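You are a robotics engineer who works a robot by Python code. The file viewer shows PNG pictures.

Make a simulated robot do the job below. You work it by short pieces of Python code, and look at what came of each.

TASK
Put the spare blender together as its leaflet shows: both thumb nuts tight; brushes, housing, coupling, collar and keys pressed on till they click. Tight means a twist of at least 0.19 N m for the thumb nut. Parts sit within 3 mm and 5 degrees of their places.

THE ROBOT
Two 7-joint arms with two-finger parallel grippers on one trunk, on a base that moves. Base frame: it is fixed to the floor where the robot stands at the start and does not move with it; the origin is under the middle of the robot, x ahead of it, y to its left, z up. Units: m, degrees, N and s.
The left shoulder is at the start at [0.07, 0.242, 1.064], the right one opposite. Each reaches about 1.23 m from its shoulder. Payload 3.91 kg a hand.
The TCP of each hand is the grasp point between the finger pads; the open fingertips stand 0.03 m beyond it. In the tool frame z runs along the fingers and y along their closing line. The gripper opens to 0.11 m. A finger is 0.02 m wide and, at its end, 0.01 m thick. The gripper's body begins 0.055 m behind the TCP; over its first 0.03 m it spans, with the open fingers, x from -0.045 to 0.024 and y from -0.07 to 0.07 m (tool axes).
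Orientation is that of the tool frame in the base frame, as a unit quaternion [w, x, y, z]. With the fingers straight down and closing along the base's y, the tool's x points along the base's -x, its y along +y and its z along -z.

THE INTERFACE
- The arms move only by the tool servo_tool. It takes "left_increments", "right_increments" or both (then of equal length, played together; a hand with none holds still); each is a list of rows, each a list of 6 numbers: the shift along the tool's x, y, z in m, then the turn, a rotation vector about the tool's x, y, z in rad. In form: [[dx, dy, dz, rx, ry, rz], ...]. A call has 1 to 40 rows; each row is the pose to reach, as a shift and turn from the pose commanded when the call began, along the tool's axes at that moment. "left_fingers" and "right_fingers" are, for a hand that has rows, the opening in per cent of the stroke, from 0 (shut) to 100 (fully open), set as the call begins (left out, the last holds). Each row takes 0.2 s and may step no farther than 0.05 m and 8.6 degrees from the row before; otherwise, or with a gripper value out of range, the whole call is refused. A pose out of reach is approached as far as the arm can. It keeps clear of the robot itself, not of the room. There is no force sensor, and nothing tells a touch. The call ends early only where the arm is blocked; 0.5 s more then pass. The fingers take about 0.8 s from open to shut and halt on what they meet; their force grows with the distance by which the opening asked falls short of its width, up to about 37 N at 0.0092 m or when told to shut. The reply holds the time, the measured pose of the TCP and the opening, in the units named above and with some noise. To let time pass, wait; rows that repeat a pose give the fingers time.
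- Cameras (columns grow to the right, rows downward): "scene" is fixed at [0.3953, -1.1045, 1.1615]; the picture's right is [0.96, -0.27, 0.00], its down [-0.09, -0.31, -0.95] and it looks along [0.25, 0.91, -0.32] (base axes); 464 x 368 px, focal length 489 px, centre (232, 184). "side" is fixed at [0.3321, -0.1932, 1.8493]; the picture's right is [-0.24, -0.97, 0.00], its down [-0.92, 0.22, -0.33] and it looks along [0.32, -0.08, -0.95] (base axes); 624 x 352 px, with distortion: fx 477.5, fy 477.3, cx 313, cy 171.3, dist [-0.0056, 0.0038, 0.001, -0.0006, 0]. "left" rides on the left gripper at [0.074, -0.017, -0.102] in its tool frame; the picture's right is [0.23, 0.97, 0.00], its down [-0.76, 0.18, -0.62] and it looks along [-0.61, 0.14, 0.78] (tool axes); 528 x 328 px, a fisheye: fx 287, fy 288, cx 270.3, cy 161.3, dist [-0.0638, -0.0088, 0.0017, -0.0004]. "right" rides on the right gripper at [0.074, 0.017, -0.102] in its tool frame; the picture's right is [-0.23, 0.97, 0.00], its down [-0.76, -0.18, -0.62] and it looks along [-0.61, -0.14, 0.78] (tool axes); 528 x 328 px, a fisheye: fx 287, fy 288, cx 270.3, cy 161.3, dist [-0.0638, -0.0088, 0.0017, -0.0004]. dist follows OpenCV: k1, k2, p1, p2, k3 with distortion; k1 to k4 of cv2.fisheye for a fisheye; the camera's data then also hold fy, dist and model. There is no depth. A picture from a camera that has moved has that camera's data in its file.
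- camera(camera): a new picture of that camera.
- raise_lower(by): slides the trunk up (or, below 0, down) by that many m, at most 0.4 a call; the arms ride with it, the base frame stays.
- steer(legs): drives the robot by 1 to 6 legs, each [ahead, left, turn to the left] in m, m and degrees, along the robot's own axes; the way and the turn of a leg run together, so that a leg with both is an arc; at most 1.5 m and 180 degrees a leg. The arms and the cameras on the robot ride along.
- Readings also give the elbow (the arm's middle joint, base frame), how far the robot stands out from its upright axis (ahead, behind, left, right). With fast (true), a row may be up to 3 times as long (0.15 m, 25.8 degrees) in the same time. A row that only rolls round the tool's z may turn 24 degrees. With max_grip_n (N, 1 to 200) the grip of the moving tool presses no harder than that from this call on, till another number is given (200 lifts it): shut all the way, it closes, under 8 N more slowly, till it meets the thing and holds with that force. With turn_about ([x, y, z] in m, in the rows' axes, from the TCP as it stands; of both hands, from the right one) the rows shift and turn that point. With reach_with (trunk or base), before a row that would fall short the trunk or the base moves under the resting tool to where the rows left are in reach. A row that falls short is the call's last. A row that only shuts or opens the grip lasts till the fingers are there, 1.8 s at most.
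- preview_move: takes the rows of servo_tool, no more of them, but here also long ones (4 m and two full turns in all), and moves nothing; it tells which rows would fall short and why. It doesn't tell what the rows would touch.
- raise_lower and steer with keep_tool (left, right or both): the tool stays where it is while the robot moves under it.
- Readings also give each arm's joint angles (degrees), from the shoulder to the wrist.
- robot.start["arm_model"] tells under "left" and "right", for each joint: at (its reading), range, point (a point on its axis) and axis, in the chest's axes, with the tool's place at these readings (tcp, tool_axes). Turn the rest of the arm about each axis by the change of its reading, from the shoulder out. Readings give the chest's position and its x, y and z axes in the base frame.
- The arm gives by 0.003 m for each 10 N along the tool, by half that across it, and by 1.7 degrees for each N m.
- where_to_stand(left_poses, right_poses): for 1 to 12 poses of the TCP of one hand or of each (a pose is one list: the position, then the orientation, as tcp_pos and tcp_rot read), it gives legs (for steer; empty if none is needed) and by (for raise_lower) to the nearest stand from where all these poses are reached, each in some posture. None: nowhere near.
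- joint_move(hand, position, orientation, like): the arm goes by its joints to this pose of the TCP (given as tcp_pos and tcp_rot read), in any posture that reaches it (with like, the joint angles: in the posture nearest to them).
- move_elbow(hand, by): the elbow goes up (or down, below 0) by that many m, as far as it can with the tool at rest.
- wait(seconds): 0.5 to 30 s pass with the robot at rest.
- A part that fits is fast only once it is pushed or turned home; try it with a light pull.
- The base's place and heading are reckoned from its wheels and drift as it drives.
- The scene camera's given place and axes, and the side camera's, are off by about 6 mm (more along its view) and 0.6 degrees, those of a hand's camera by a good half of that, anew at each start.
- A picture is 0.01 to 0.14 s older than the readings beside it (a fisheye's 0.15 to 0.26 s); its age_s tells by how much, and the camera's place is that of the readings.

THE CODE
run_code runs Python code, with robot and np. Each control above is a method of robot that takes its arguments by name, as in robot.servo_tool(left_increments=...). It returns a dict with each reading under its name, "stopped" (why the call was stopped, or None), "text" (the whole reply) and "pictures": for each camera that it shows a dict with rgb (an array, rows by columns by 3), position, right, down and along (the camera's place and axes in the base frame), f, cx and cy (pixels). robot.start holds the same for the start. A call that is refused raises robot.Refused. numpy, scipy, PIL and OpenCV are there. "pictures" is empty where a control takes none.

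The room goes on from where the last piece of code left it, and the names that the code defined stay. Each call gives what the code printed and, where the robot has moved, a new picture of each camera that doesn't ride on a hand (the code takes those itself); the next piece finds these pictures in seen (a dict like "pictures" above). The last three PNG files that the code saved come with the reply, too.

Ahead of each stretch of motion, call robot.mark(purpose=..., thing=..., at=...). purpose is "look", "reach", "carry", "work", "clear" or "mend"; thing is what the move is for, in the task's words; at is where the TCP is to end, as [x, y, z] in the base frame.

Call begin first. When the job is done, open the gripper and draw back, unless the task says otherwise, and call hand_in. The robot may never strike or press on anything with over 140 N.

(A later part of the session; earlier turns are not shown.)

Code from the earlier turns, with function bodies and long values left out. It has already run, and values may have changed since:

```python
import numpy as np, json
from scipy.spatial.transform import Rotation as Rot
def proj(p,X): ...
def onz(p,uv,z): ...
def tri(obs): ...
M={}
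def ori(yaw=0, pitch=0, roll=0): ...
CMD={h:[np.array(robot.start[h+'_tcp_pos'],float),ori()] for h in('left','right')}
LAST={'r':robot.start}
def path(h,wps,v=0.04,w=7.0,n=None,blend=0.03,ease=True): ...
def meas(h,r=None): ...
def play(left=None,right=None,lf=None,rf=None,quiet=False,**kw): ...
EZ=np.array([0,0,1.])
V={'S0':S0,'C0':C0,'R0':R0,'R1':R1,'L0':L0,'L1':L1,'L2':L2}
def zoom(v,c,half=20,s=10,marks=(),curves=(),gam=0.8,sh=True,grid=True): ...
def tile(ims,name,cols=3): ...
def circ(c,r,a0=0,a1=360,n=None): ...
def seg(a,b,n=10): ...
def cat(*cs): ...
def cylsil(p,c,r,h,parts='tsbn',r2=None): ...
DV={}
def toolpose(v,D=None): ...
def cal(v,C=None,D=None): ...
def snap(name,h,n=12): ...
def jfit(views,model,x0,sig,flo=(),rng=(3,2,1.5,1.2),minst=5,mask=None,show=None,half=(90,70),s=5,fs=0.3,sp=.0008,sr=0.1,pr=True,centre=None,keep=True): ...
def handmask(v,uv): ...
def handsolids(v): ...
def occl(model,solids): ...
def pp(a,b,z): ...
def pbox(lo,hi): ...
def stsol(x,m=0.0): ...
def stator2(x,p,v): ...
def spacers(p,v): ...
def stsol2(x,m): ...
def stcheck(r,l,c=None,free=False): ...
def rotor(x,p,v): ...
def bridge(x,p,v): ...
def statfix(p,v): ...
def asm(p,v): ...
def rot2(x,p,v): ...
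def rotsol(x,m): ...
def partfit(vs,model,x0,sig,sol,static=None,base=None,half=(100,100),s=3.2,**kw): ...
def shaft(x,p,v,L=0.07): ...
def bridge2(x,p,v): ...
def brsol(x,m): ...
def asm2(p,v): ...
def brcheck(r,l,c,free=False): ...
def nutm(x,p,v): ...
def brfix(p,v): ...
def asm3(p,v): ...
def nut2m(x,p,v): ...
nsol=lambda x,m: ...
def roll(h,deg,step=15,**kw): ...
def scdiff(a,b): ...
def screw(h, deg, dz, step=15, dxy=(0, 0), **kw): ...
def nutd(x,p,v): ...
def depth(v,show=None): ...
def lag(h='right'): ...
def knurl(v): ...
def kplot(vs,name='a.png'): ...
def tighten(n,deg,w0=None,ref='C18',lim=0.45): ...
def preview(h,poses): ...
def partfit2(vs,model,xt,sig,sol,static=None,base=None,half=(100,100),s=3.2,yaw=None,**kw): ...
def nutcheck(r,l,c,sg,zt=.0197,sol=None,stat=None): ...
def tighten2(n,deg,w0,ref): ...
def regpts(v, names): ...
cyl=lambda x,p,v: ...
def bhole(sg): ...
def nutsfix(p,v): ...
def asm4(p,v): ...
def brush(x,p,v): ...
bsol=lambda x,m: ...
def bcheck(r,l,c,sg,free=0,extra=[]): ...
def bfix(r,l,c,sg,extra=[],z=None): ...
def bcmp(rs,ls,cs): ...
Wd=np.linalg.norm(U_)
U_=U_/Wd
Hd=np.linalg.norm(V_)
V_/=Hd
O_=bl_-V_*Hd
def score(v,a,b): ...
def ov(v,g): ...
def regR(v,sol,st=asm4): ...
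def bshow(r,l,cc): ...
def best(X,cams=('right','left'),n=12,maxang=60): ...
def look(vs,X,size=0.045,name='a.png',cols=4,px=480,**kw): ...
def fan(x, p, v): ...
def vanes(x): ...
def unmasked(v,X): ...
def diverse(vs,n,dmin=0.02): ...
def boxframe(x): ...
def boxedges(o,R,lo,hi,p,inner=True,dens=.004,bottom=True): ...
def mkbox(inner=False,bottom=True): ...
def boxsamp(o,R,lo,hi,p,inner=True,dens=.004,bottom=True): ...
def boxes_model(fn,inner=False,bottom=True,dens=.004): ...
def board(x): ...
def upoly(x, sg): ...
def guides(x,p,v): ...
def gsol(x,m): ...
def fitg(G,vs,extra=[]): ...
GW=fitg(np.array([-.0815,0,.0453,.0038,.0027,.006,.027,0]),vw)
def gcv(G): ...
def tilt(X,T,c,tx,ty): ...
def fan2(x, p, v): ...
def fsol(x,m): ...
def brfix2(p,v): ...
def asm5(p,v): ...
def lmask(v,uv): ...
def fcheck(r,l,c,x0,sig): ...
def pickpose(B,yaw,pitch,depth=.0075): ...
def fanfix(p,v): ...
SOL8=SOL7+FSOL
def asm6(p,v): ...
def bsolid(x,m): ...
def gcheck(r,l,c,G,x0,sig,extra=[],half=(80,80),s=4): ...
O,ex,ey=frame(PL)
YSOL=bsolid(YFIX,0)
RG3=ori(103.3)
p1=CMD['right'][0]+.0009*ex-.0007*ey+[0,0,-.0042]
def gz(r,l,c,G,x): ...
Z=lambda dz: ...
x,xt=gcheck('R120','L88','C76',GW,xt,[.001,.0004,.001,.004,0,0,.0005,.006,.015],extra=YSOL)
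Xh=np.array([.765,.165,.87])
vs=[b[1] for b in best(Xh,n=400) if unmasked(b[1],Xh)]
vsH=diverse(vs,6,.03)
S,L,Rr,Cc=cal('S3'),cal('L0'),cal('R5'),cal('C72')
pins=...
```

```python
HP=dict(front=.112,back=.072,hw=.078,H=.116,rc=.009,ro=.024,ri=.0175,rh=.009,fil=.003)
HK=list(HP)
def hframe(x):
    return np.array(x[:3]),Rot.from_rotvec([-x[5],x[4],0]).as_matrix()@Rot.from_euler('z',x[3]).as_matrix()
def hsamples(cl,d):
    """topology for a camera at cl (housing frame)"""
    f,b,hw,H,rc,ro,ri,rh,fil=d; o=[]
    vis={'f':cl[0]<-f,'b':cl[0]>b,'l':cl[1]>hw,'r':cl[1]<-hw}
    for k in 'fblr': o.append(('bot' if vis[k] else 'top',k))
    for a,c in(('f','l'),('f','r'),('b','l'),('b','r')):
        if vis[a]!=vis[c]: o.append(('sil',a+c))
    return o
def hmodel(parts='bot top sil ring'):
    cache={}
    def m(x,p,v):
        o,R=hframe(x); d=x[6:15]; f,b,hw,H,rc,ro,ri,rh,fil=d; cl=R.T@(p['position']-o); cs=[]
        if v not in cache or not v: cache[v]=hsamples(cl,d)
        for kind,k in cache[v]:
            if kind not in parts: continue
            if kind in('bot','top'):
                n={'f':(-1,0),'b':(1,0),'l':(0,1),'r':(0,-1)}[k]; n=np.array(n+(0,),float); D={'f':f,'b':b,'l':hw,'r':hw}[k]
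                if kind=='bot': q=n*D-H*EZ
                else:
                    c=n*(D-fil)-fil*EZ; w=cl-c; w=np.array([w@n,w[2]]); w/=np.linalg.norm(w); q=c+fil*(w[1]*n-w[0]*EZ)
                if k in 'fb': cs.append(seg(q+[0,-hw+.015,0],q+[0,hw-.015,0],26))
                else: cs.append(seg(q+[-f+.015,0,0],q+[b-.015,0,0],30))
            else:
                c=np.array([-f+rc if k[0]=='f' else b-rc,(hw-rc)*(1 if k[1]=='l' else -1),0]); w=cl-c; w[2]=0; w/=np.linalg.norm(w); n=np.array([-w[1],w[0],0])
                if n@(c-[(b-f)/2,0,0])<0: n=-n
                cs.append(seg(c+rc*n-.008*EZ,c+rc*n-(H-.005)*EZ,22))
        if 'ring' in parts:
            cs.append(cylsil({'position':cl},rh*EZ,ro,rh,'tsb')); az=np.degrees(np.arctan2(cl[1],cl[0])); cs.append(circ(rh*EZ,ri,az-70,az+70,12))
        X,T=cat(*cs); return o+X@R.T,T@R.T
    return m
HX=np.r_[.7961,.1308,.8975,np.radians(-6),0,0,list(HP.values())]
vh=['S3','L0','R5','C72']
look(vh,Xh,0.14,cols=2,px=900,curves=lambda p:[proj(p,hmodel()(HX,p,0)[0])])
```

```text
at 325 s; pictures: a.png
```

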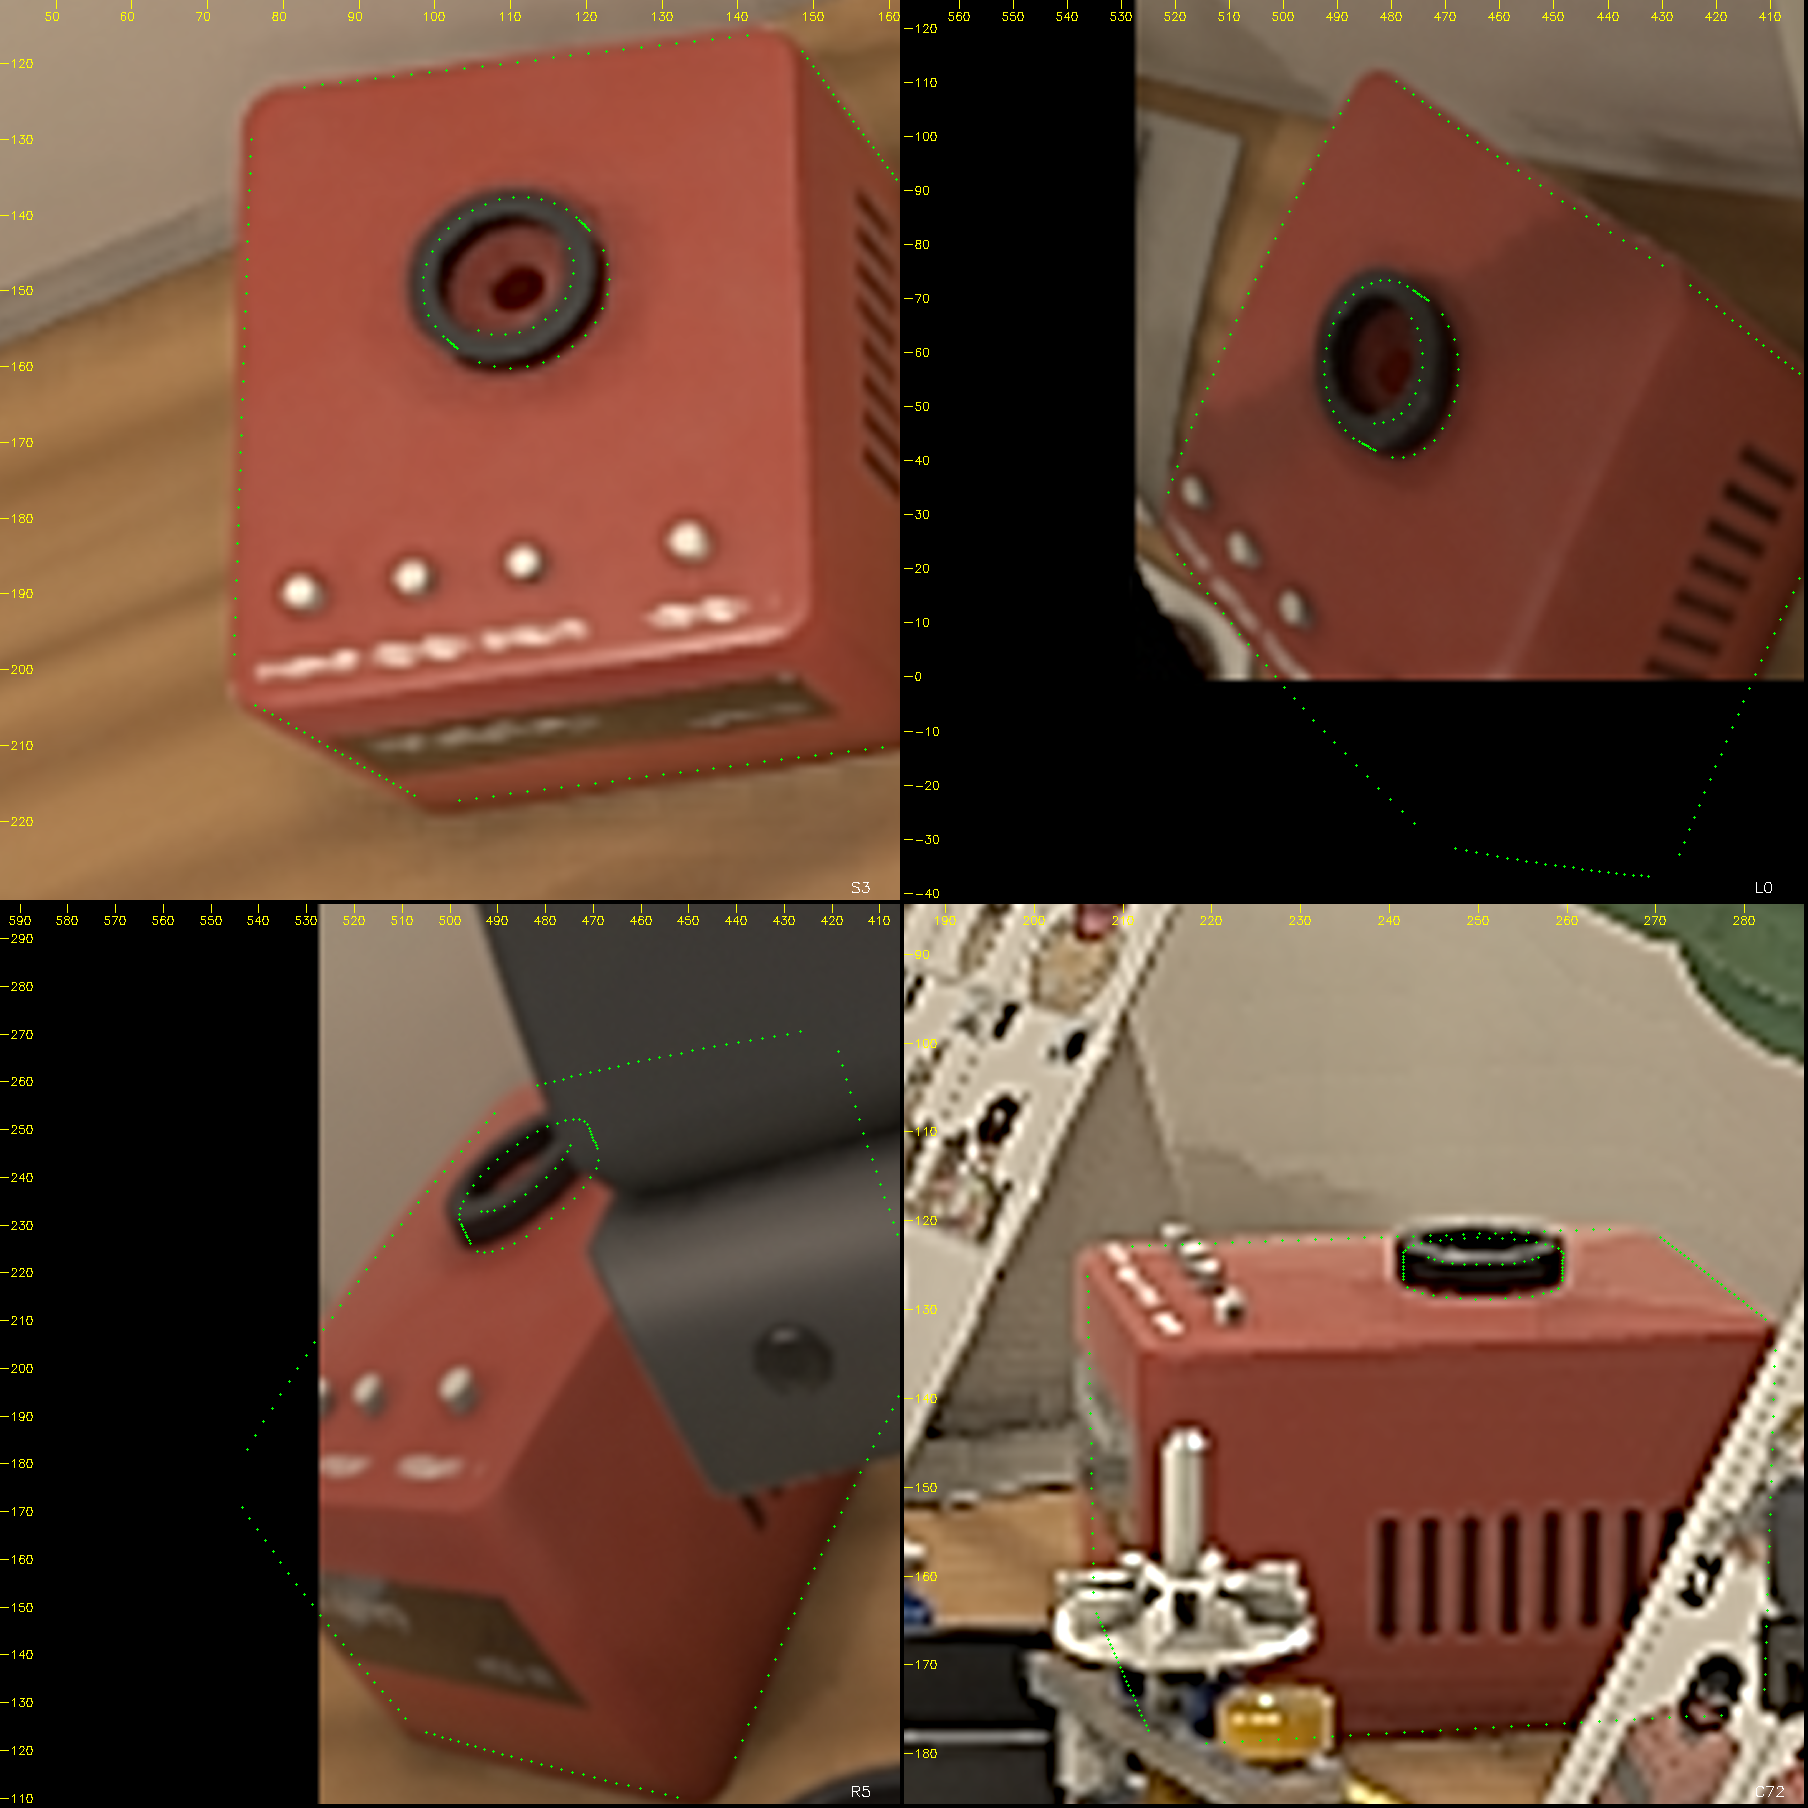

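```python
N_=np.cross(U_,V_); LEAF=[('b',O_,np.c_[U_,V_,N_],(-.008,-.008,-.008),(Wd+.008,Hd+.008,.008))]
MOT=[('c',pp(0,0,.15),.035,.15),pbox((-.016,-.062,0),(.016,.062,.1))]
def hsol(x,m):
    o,R=hframe(x); f,b,hw,H,rc,ro,ri,rh,fil=x[6:15]
    return [('b',o,R,(-f-m+.002,-hw-m+rc*.6,-H-m),(b+m-.002,hw+m-rc*.6,m-.001)),('b',o,R,(-f-m+rc*.6,-hw-m+.002,-H-m),(b+m-rc*.6,hw+m-.002,m-.001))]
hs=[.003,.003,.003,.02,0,0,.003,.003,.003,.003,.003,.002,.002,.002,.002]
for rg in((3,2.5,2),(1.5,1.2,1.2)):
    HX=jfit(['S3','L0','R5','C63'],occl(hmodel(),LEAF+MOT+SOL8[:1]),HX,hs,flo=[],mask=handmask,rng=rg,minst=4)
print(np.degrees(HX[3]),dict(zip(HK,HX[6:].round(4))))
look(['S3','L0','R5','C63'],Xh,0.14,cols=2,px=900,curves=lambda p:[proj(p,hmodel()(HX,p,0)[0])])
```

```text
fit [0.79617, 0.13208, 0.89927, -0.08774, 0.0, 0.0, 0.11477, 0.07497, 0.07958, 0.12016, 0.0117, 0.02591, 0.01696, 0.01043, 0.00676] sd [0.17, 0.16, 0.25, 2.28, 0.27, 0.28, 0.3, 0.5, 1.0, 0.14, 0.41, 0.37, 0.84] [('S3', 214, 0.12), ('L0', 156, 0.26), ('R5', 112, 0.2), ('C63', 126, 0.24)]
fit [0.79606, 0.13212, 0.89941, -0.08817, 0.0, 0.0, 0.11484, 0.0754, 0.08025, 0.11998, 0.0133, 0.02585, 0.01715, 0.01052, 0.00891] sd [0.17, 0.16, 0.25, 2.26, 0.28, 0.28, 0.3, 0.52, 1.0, 0.14, 0.39, 0.36, 0.81] [('S3', 202, 0.1), ('L0', 150, 0.22), ('R5', 104, 0.22), ('C63', 115, 0.22)]
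-5.051993732769734 {'front': np.float64(0.1148), 'back': np.float64(0.0754), 'hw': np.float64(0.0802), 'H': np.float64(0.12), 'rc': np.float64(0.0133), 'ro': np.float64(0.0259), 'ri': np.float64(0.0172), 'rh': np.float64(0.0105), 'fil': np.float64(0.0089)}
at 325 s; pictures: a.png
```

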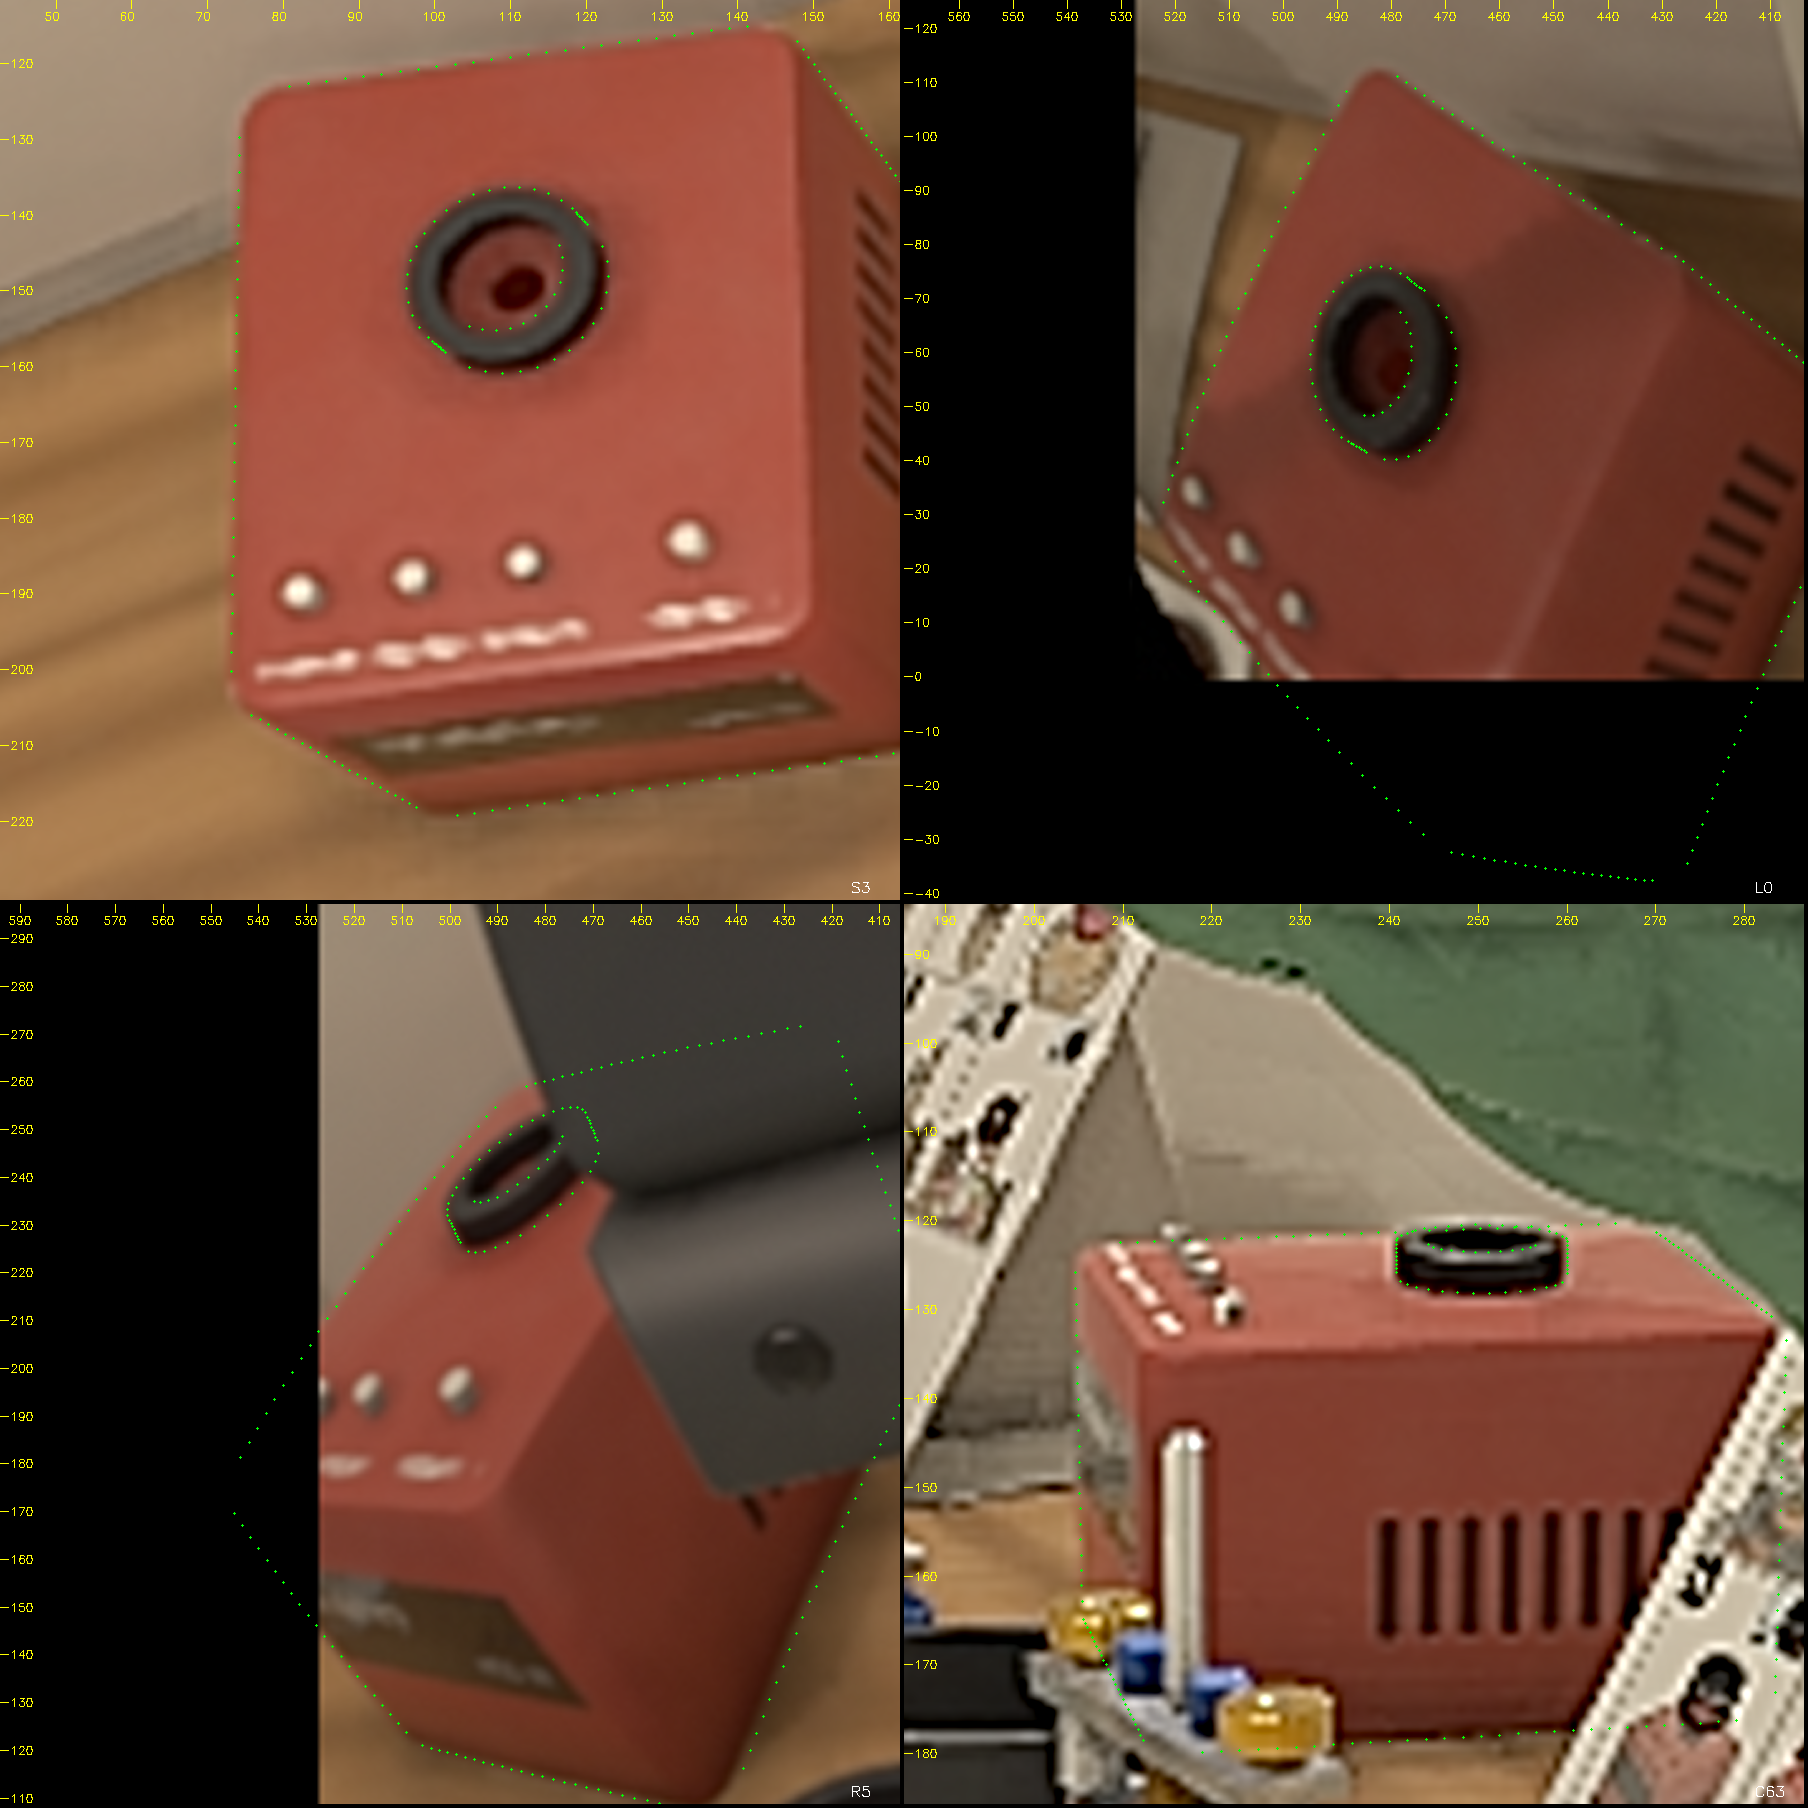

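```python
Xw=M['white']; vs=[b[1] for b in best(Xw,n=100) if unmasked(b[1],Xw)]; vW=diverse(vs,5,.03); print(vW)
Xc=M['coup']; vs=[b[1] for b in best(Xc,n=100) if unmasked(b[1],Xc)]; vC=diverse(vs,7,.03); print(vC)
def spacer(x,p,v):
    c=np.array(x[:3]); return cat(cylsil(p,c,x[3],x[4],'tsb'),circ(c,x[5],0,360,12))
WS=jfit(vW+['C72'],spacer,np.r_[Xw,.013,.015,.0045],[.002,.002,.002,.001,.002,.001],flo=[v for v in vW if v not in DV],mask=handmask,rng=(3,2,1.5,1.2),minst=5)
look(vW+['C72'],WS[:3]-[0,0,.006],.025,cols=6,px=320,curves=lambda p:[proj(p,spacer(WS,p,0)[0])])
look(vC+['C72'],Xc,.028,name='b.png',cols=4,px=470,gam=.55)
print(LAST['r']['left_joints'] if 'left_joints' in LAST['r'] else [k for k in LAST['r']])
```

```text
['R17', 'R3', 'R36', 'R29', 'R10']
['R3', 'R87', 'R1', 'R69', 'R29', 'R110', 'R63']
fit [0.5819, -0.48659, 0.80279, 0.01291, 0.01498, 0.00459] sd [0.05, 0.06, 0.09, 0.05, 0.19, 0.06] [('R17', 55, 0.19), ('R3', 47, 0.44), ('R36', 52, 0.12), ('R29', 60, 0.15), ('R10', 58, 0.25), ('C72', 62, 0.29)]
   R17 tcp [ 0.6402 -0.4579  0.8342] [95.01  0.22  0.09] sd [0.21 0.23 0.51] -cam [1.4 1.2 0.3] -read [ 0.7 -0.7  0.5] -cmd [ 1.3 -0.6 -2.1]
   R36 tcp [ 0.6938 -0.439   0.8198] [103.67   0.07   0.01] sd [0.41 0.24 0.47] -cam [ 1.3  1.  -0.2] -read [-0.7 -1.6 -0.6] -cmd [ 1.1 -0.8 -2.2]
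['stopped', 'text', 'time_s', 'left_tcp_pos', 'left_tcp_rot', 'left_grip_width', 'left_joint angles', 'left_elbow', 'right_tcp_pos', 'right_tcp_rot', 'right_grip_width', 'right_joint angles', 'right_elbow', "right joints allow a turn about the tool's z of", 'trunk travel left (down, up)', 'robot x, y, heading', 'stands out', 'chest position', 'chest axes', 'pictures']
at 325 s; pictures: a.png, b.png
```

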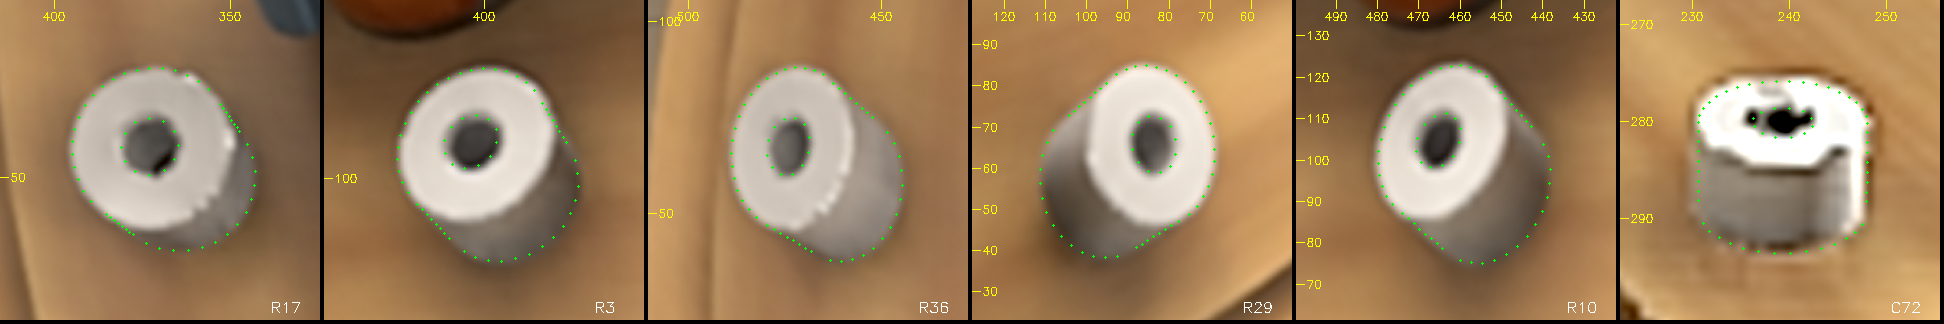

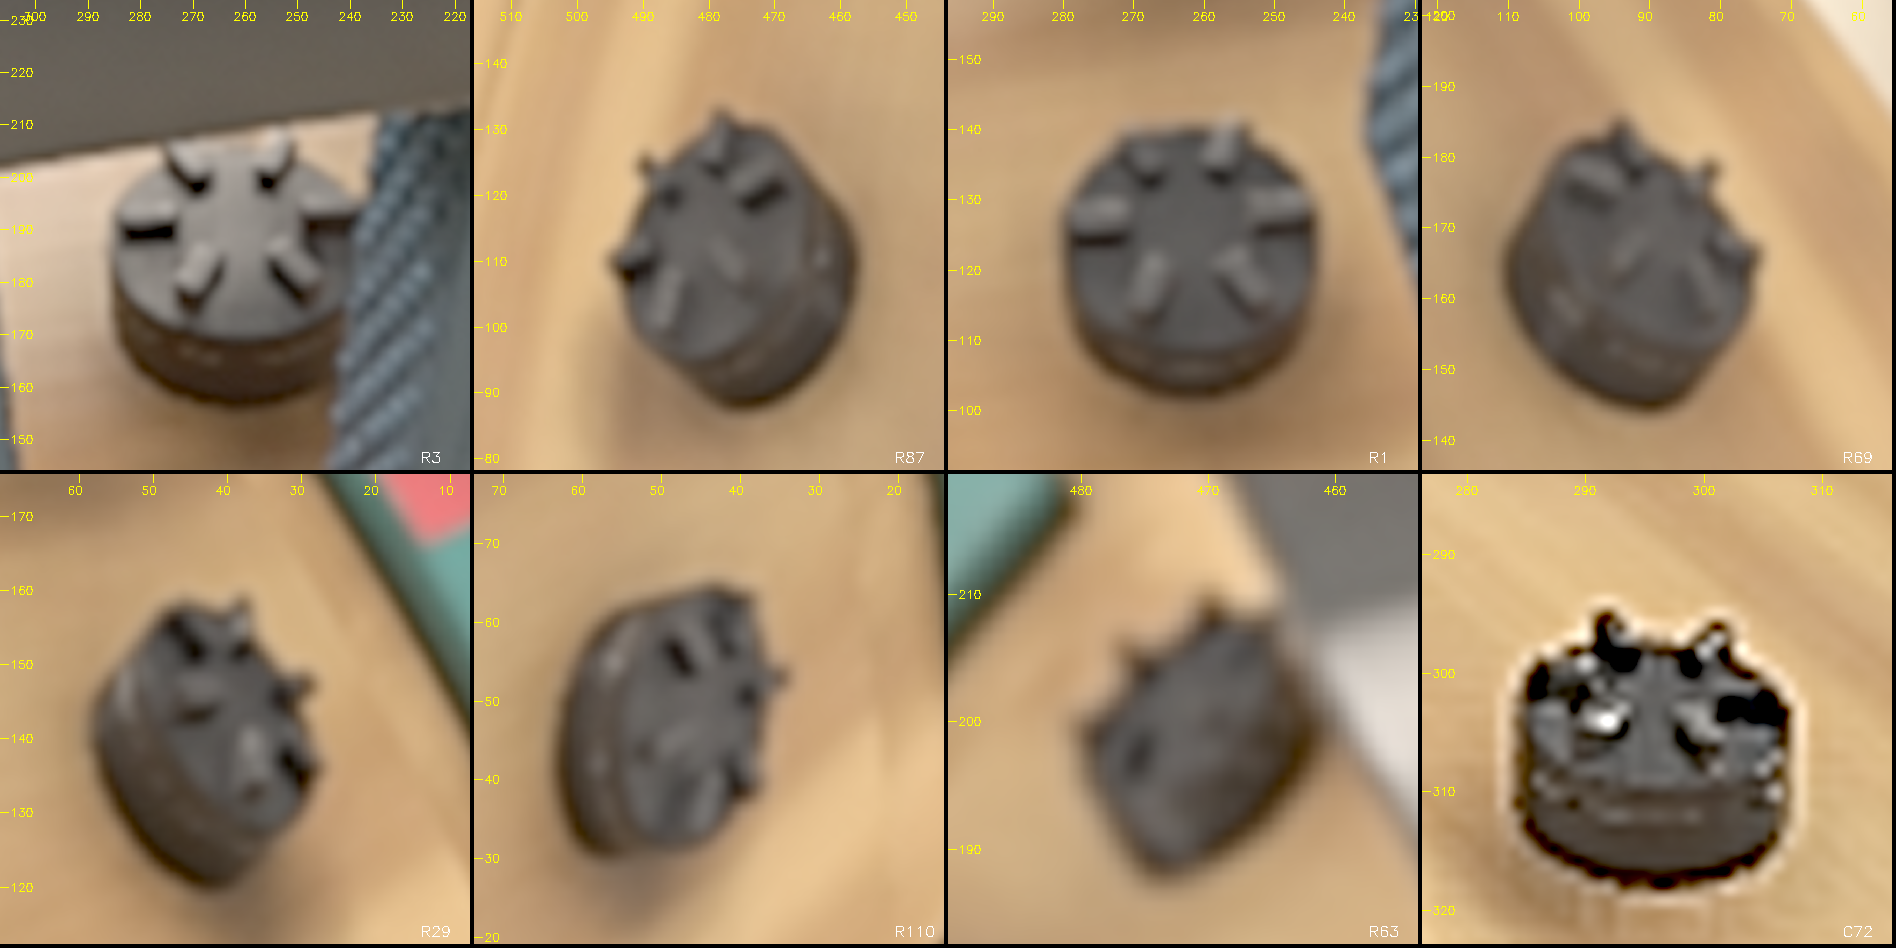

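```python
print(LAST['r']['left_joint angles'])
p0=CMD['right'][0].copy(); RW=ori(75)
tgR=WS[:3]+[0,0,.0264]-[.0009,-.0009,-.0019]
wr=[(p0+[0,0,.05],RG3),(tgR+[0,.02,.06],ori(80)),(tgR+[0,0,.025],RW),(tgR,RW)]
HY=np.degrees(HX[3]); RH=ori(HY-90)
tgL=np.array([HX[0],HX[1],.951]); l0=CMD['left'][0]
wl=[(np.array([.62,.03,.995]),ori(-72,22)),(tgL+[0,0,.03],RH),(tgL,RH)]
pr_=[(p0+[0,0,.0005],RG3),(p0+[0,0,.002],RG3)]+path('right',wr,v=.03,w=7,blend=.025)
pl_=path('left',wl,v=.03,w=6,blend=.03,n=len(pr_))
print(len(pr_),preview('right',pr_),preview('left',pl_))
```

```text
[83.9, 41.3, -81.7, 142.3, 61.1, -68.1, 48.4]
every row is in reach
every row is in reach
17 True True
at 325 s; pictures: scene, side
```

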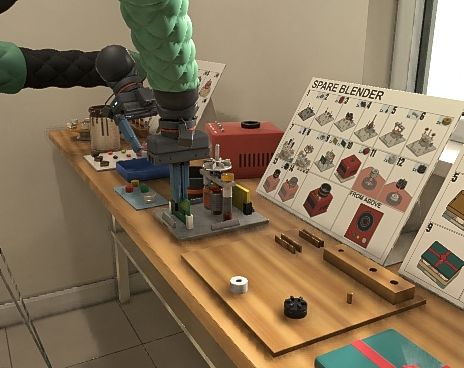

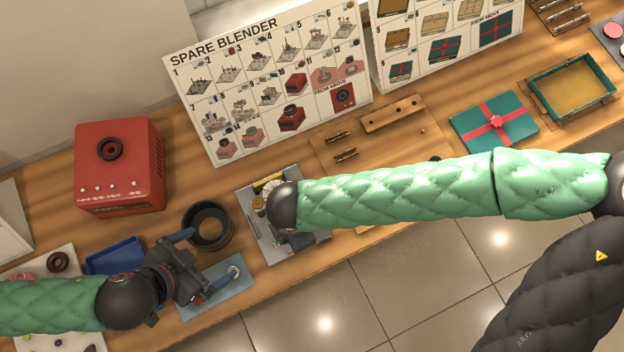

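```python
robot.mark(purpose='reach',thing='housing',at=tgL.tolist())
play(left=pl_,right=pr_,lf=0.068,rf=0.038)
snap('L89','left'); snap('R121','right'); snap('C77','scene'); snap('S4','side')
ims=[]
xw=jfit(['R121','C77'],occl(spacer,handsolids('R121')),WS,[.0005,.0005,.0003,0,0,0],flo=['R121'],mask=handmask,show=ims,half=50,s=5,centre=WS[:3])
t,R=toolpose('R121'); print('spacer in tool',R.T@(xw[:3]-t))
ims.append(zoom('C77',proj(cal('C77'),pp(-.03,0,.05)),62,4))
tile(ims,'a.png',3)
p=cal('L89'); tile([zoom('L89',(264,164),(264,164),3,curves=[proj(p,hmodel()(HX,p,0)[0])])],'b.png',1)
```

```text
left t=329.0 pos [0.7954 0.132  0.9496] err mm [-0.7 -0.1 -1.4] ypr [-95.11   0.08   0.08] rerr [-0.08 -0.08 -0.05] w 0.0673 q [94.8, 38.8, -87.5, 99.6, 94.2, -94.4, -33.9] 
right t=329.0 pos [ 0.5815 -0.4877  0.8305] err mm [ 0.5 -2.  -0.6] ypr [75.05  0.23  0.11] rerr [0.25 0.05 0.05] w 0.0379 q [-34.5, 103.9, 23.6, 123.3, 93.0, -73.6, -35.4] 
L89 cam-tcp [0.7951 0.1314 0.949 ] [-95.     0.05   0.11] read [0.7954 0.132  0.9496] [-95.11   0.08   0.08]
R121 cam-tcp [ 0.5813 -0.4873  0.8299] [75.15  0.3   0.05] read [ 0.5815 -0.4877  0.8305] [75.05  0.23  0.11]
fit [0.58088, -0.48658, 0.8028, 0.01291, 0.01498, 0.00459] sd [0.21, 0.35, 0.21] [('R121', 56, 0.26), ('C77', 57, 0.23)]
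   R121 tcp [ 0.5825 -0.4867  0.8308] [75.1   0.28  0.07] sd [0.25 0.39 0.48] -cam [1.1 0.6 0.9] -read [1.  1.  0.3] -cmd [ 1.5 -1.  -0.3]
spacer in tool [0.0005 0.0015 0.028 ]
at 329 s; pictures: scene, side, a.png, b.png
```

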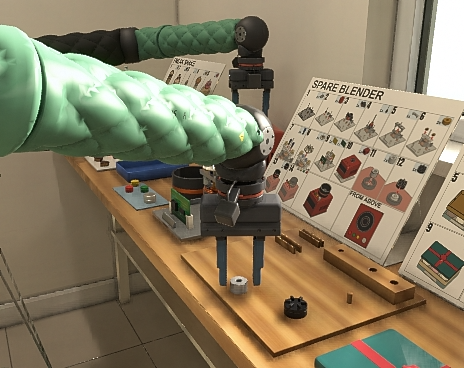

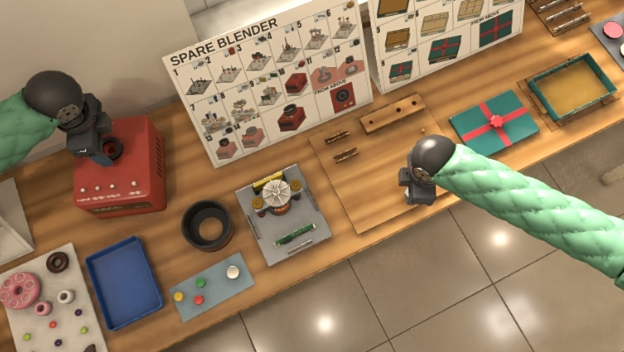

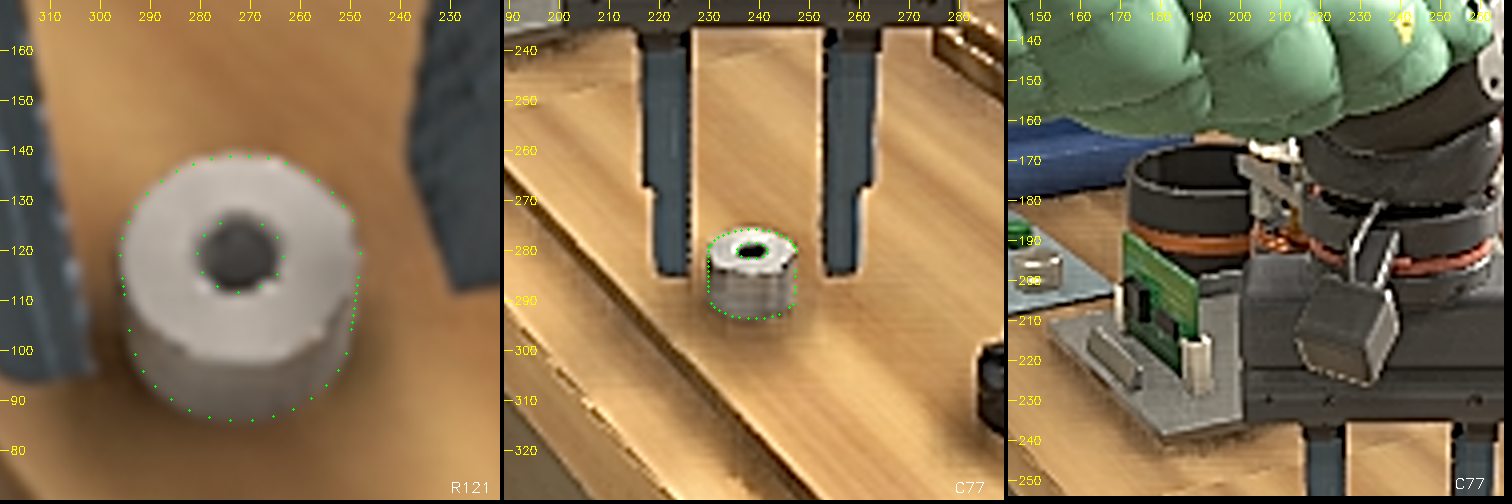

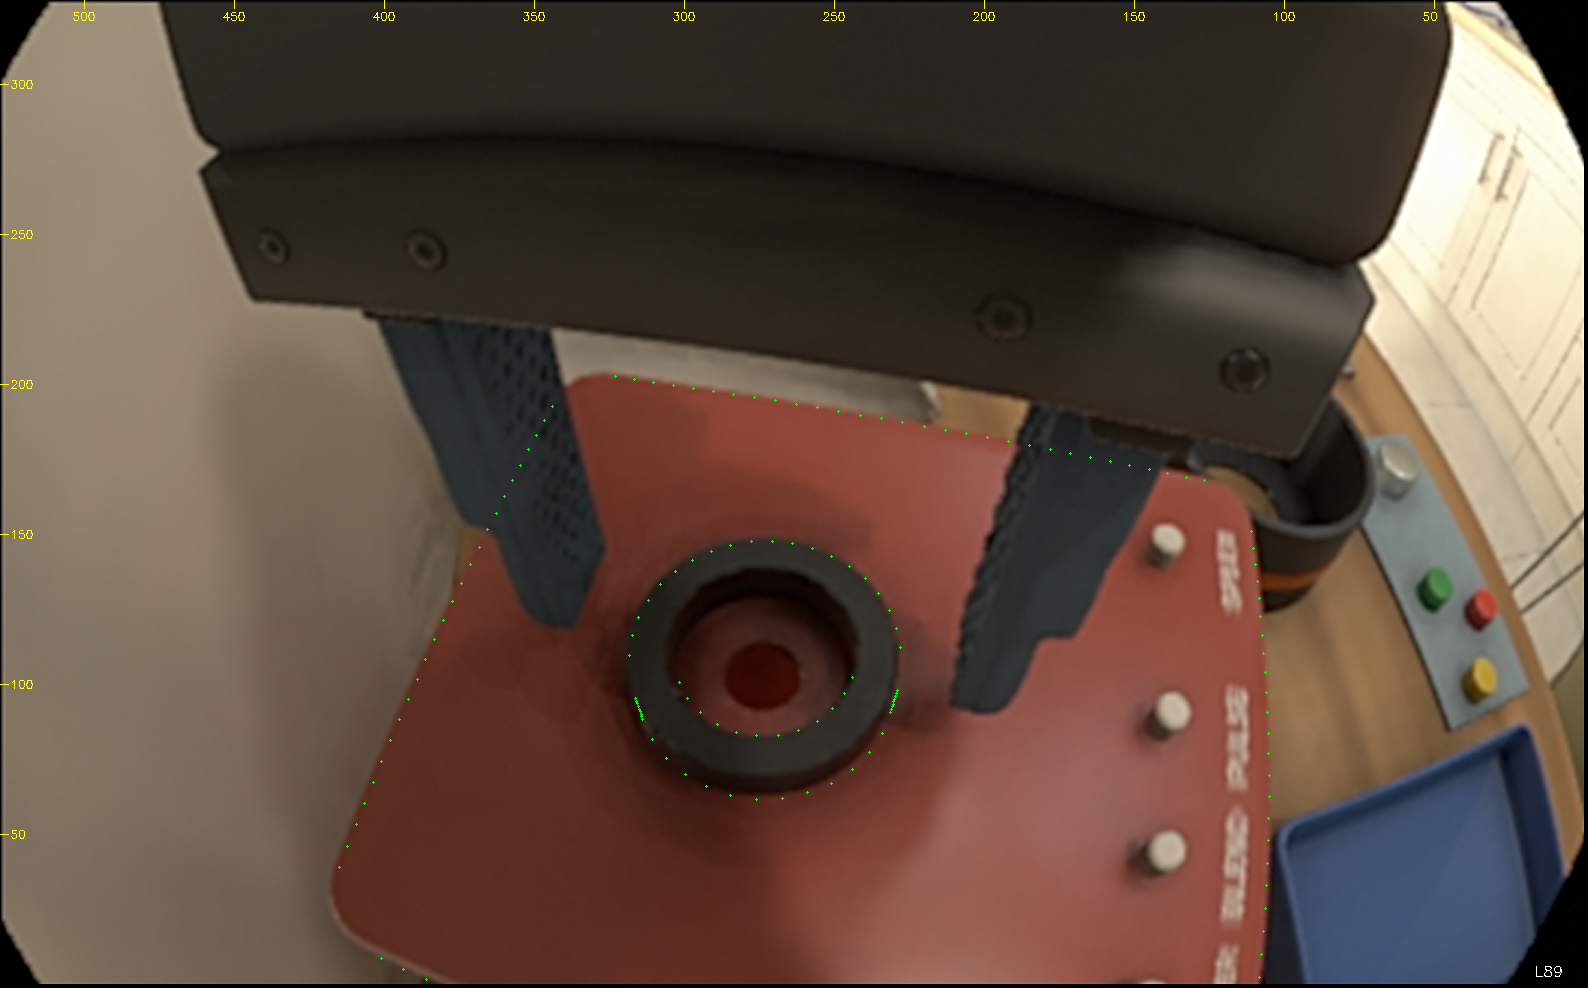

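```python
def htop(x,p,v):
    # x[15:]: hole r, pin X, pin Y x4, pin r, pin h, knob pin h
    o,R=hframe(x); cl=R.T@(p['position']-o); q={'position':cl}; f,b,hw,H,rc,ro,ri,rh,fil=x[6:15]; az=np.degrees(np.arctan2(cl[1],cl[0]))
    cs=[]
    if cl[2]>1.2*np.hypot(cl[0],cl[1]): cs+=[circ(np.zeros(3),x[15],0,360,14),circ(rh*EZ,ri,az+110,az+250,10),circ(0*EZ,ri,az+130,az+230,8)]
    for k in range(4):
        c=np.array([x[16],x[17+k],x[22] if k<3 else x[23]]); cs.append(circ(c,x[21],0,360,10) if V[v]['cam']!='scene' else cylsil(q,c,x[21],c[2],'t'))
        if V[v]['cam']!='scene':
            d=cl-c; a=np.degrees(np.arctan2(d[1],d[0])); cs.append(circ(c*[1,1,0],x[21],a-50,a+50,4))
    X,T=cat(*cs); return o+X@R.T,T@R.T
o,R=hframe(HX); print([(R.T@(q[0]-o)).round(4) for q in pins])
HX2=np.r_[HX,.007,-.084,.057,.027,-.003,-.048,.0042,.006,.007]
def hfull(parts='bot top sil ring'):
    m=hmodel(parts); return lambda x,p,v:cat(m(x,p,v),htop(x,p,v))
p=cal('L89'); tile([zoom('L89',(250,100),(190,105),5,curves=[proj(p,hfull()(HX2,p,'L89')[0])])],'b.png',1)
```

```text
[array([-0.083 ,  0.057 ,  0.0034]), array([-0.0831,  0.0271,  0.0036]), array([-0.0835, -0.0026,  0.0042]), array([-0.085 , -0.0476,  0.0059])]
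at 329 s; pictures: b.png
```

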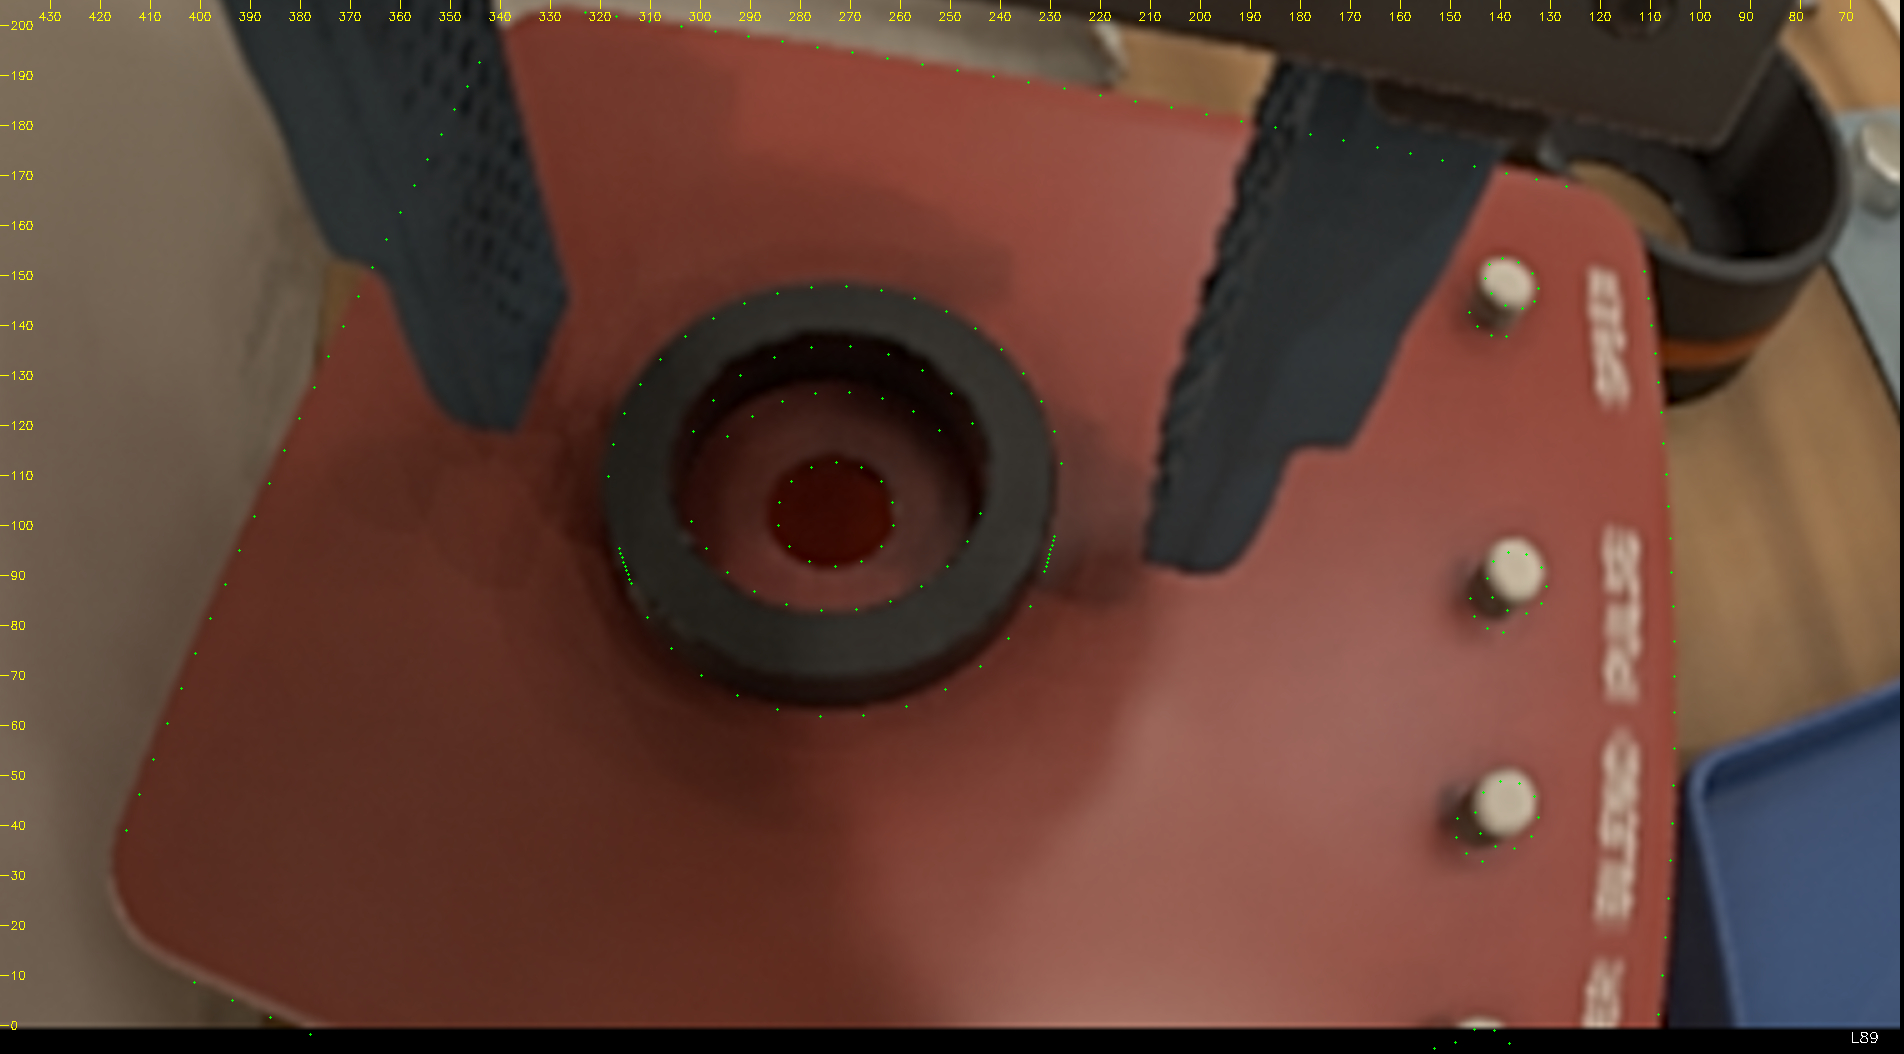

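```python
HX2[6:15]=[.1147,.0753,.0793,.119,.011,.0258,.0183,.009,.006]; HX2[17:21]=[.056,.026,-.004,-.048]; HX2[15]=.0073
hs2=[.002,.002,.002,.02,0,0,.0005,.0005,.0005,.002,.002,.001,.001,.002,.002,.001,.002,.002,.002,.002,.002,.0005,.002,.002]
vh=['L89','S3','L0','R5','C63']
for rg in((3,2.5,2),(1.5,1.2,1.2)):
    ms={v:occl(hfull(),LEAF+MOT+SOL8[:1]+(handsolids(v) if v=='L89' else [])) for v in vh}
    HX2=jfit(vh,lambda x,p,v:ms[v](x,p,v),HX2,hs2,flo=['L89','L0','R5'],mask=handmask,rng=rg,minst=4)
print(np.degrees(HX2[3]),dict(zip(HK,HX2[6:15].round(4))),HX2[15:])
t,R=toolpose('L89'); print('ring base in tool',R.T@(HX2[:3]-t))
p=cal('L89'); tile([zoom('L89',(250,100),(190,105),5,curves=[proj(p,hfull()(HX2,p,'L89')[0])])],'b.png',1)
```

```text
fit [0.79591, 0.13209, 0.89923, -0.08957, 0.0, 0.0, 0.1148, 0.07492, 0.07973, 0.12014, 0.01252, 0.02577, 0.01796, 0.01096, 0.00703, 0.00764, -0.08387, 0.05619, 0.0262, -0.0038, -0.04765, 0.00381, 0.00702, 0.00669] sd [0.15, 0.14, 0.21, 1.66, 0.21, 0.21, 0.2, 0.42, 0.8, 0.09, 0.11, 0.23, 0.53, 0.13, 0.16, 0.45, 0.21, 0.21, 0.27, 0.06, 0.22, 0.28] [('L89', 164, 0.13), ('S3', 303, 0.13), ('L0', 182, 0.14), ('R5', 140, 0.14), ('C63', 202, 0.33)]
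   L89 tcp [0.7943 0.1317 0.9484] [-95.06   0.05   0.13] sd [0.18 0.21 0.27] -cam [-0.8  0.3 -0.6] -read [-1.1 -0.3 -1.2] -cmd [-1.8 -0.5 -2.6]
   L0 tcp [ 0.8791 -0.1536  1.1084] [-0.02 -0.08  0.19] sd [0.5  0.54 0.55] -cam [ 0.4  0.  -0.1] -read [-1.3 -0.   0.8] -cmd 
   R5 tcp [ 0.6142 -0.149   0.9455] [11.61  0.48  0.03] sd [0.5 0.5 0.5] -cam [-0.3 -0.9  0.5] -read [ 0.1 -0.2 -1. ] -cmd [ 0.1 -1.8 -2.1]
fit [0.79584, 0.13201, 0.89925, -0.08966, 0.0, 0.0, 0.11488, 0.0749, 0.07989, 0.11994, 0.01287, 0.02575, 0.01798, 0.01104, 0.0072, 0.00765, -0.08382, 0.05607, 0.02616, -0.00382, -0.04754, 0.0038, 0.00716, 0.00701] sd [0.15, 0.14, 0.2, 1.64, 0.21, 0.21, 0.19, 0.43, 0.79, 0.09, 0.11, 0.22, 0.51, 0.13, 0.15, 0.45, 0.21, 0.2, 0.27, 0.06, 0.22, 0.27] [('L89', 163, 0.12), ('S3', 280, 0.11), ('L0', 183, 0.14), ('R5', 138, 0.14), ('C63', 180, 0.25)]
   L89 tcp [0.7942 0.1316 0.9484] [-95.04   0.06   0.11] sd [0.18 0.21 0.26] -cam [-0.9  0.2 -0.6] -read [-1.2 -0.4 -1.2] -cmd [-1.9 -0.6 -2.6]
   L0 tcp [ 0.8791 -0.1537  1.1085] [-0.02 -0.1   0.19] sd [0.5  0.54 0.55] -cam [ 0.4 -0.1 -0. ] -read [-1.3 -0.1  0.9] -cmd 
   R5 tcp [ 0.6141 -0.1491  0.9456] [11.62  0.47  0.03] sd [0.5 0.5 0.5] -cam [-0.4 -1.   0.6] -read [ 0.  -0.3 -0.9] -cmd [ 0.1 -1.9 -2. ]
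-5.136968220088209 {'front': np.float64(0.1149), 'back': np.float64(0.0749), 'hw': np.float64(0.0799), 'H': np.float64(0.1199), 'rc': np.float64(0.0129), 'ro': np.float64(0.0258), 'ri': np.float64(0.018), 'rh': np.float64(0.011), 'fil': np.float64(0.0072)} [ 0.0076 -0.0838  0.0561  0.0262 -0.0038 -0.0475  0.0038  0.0072  0.007 ]
ring base in tool [0.0007 0.0015 0.0492]
at 329 s; pictures: b.png
```

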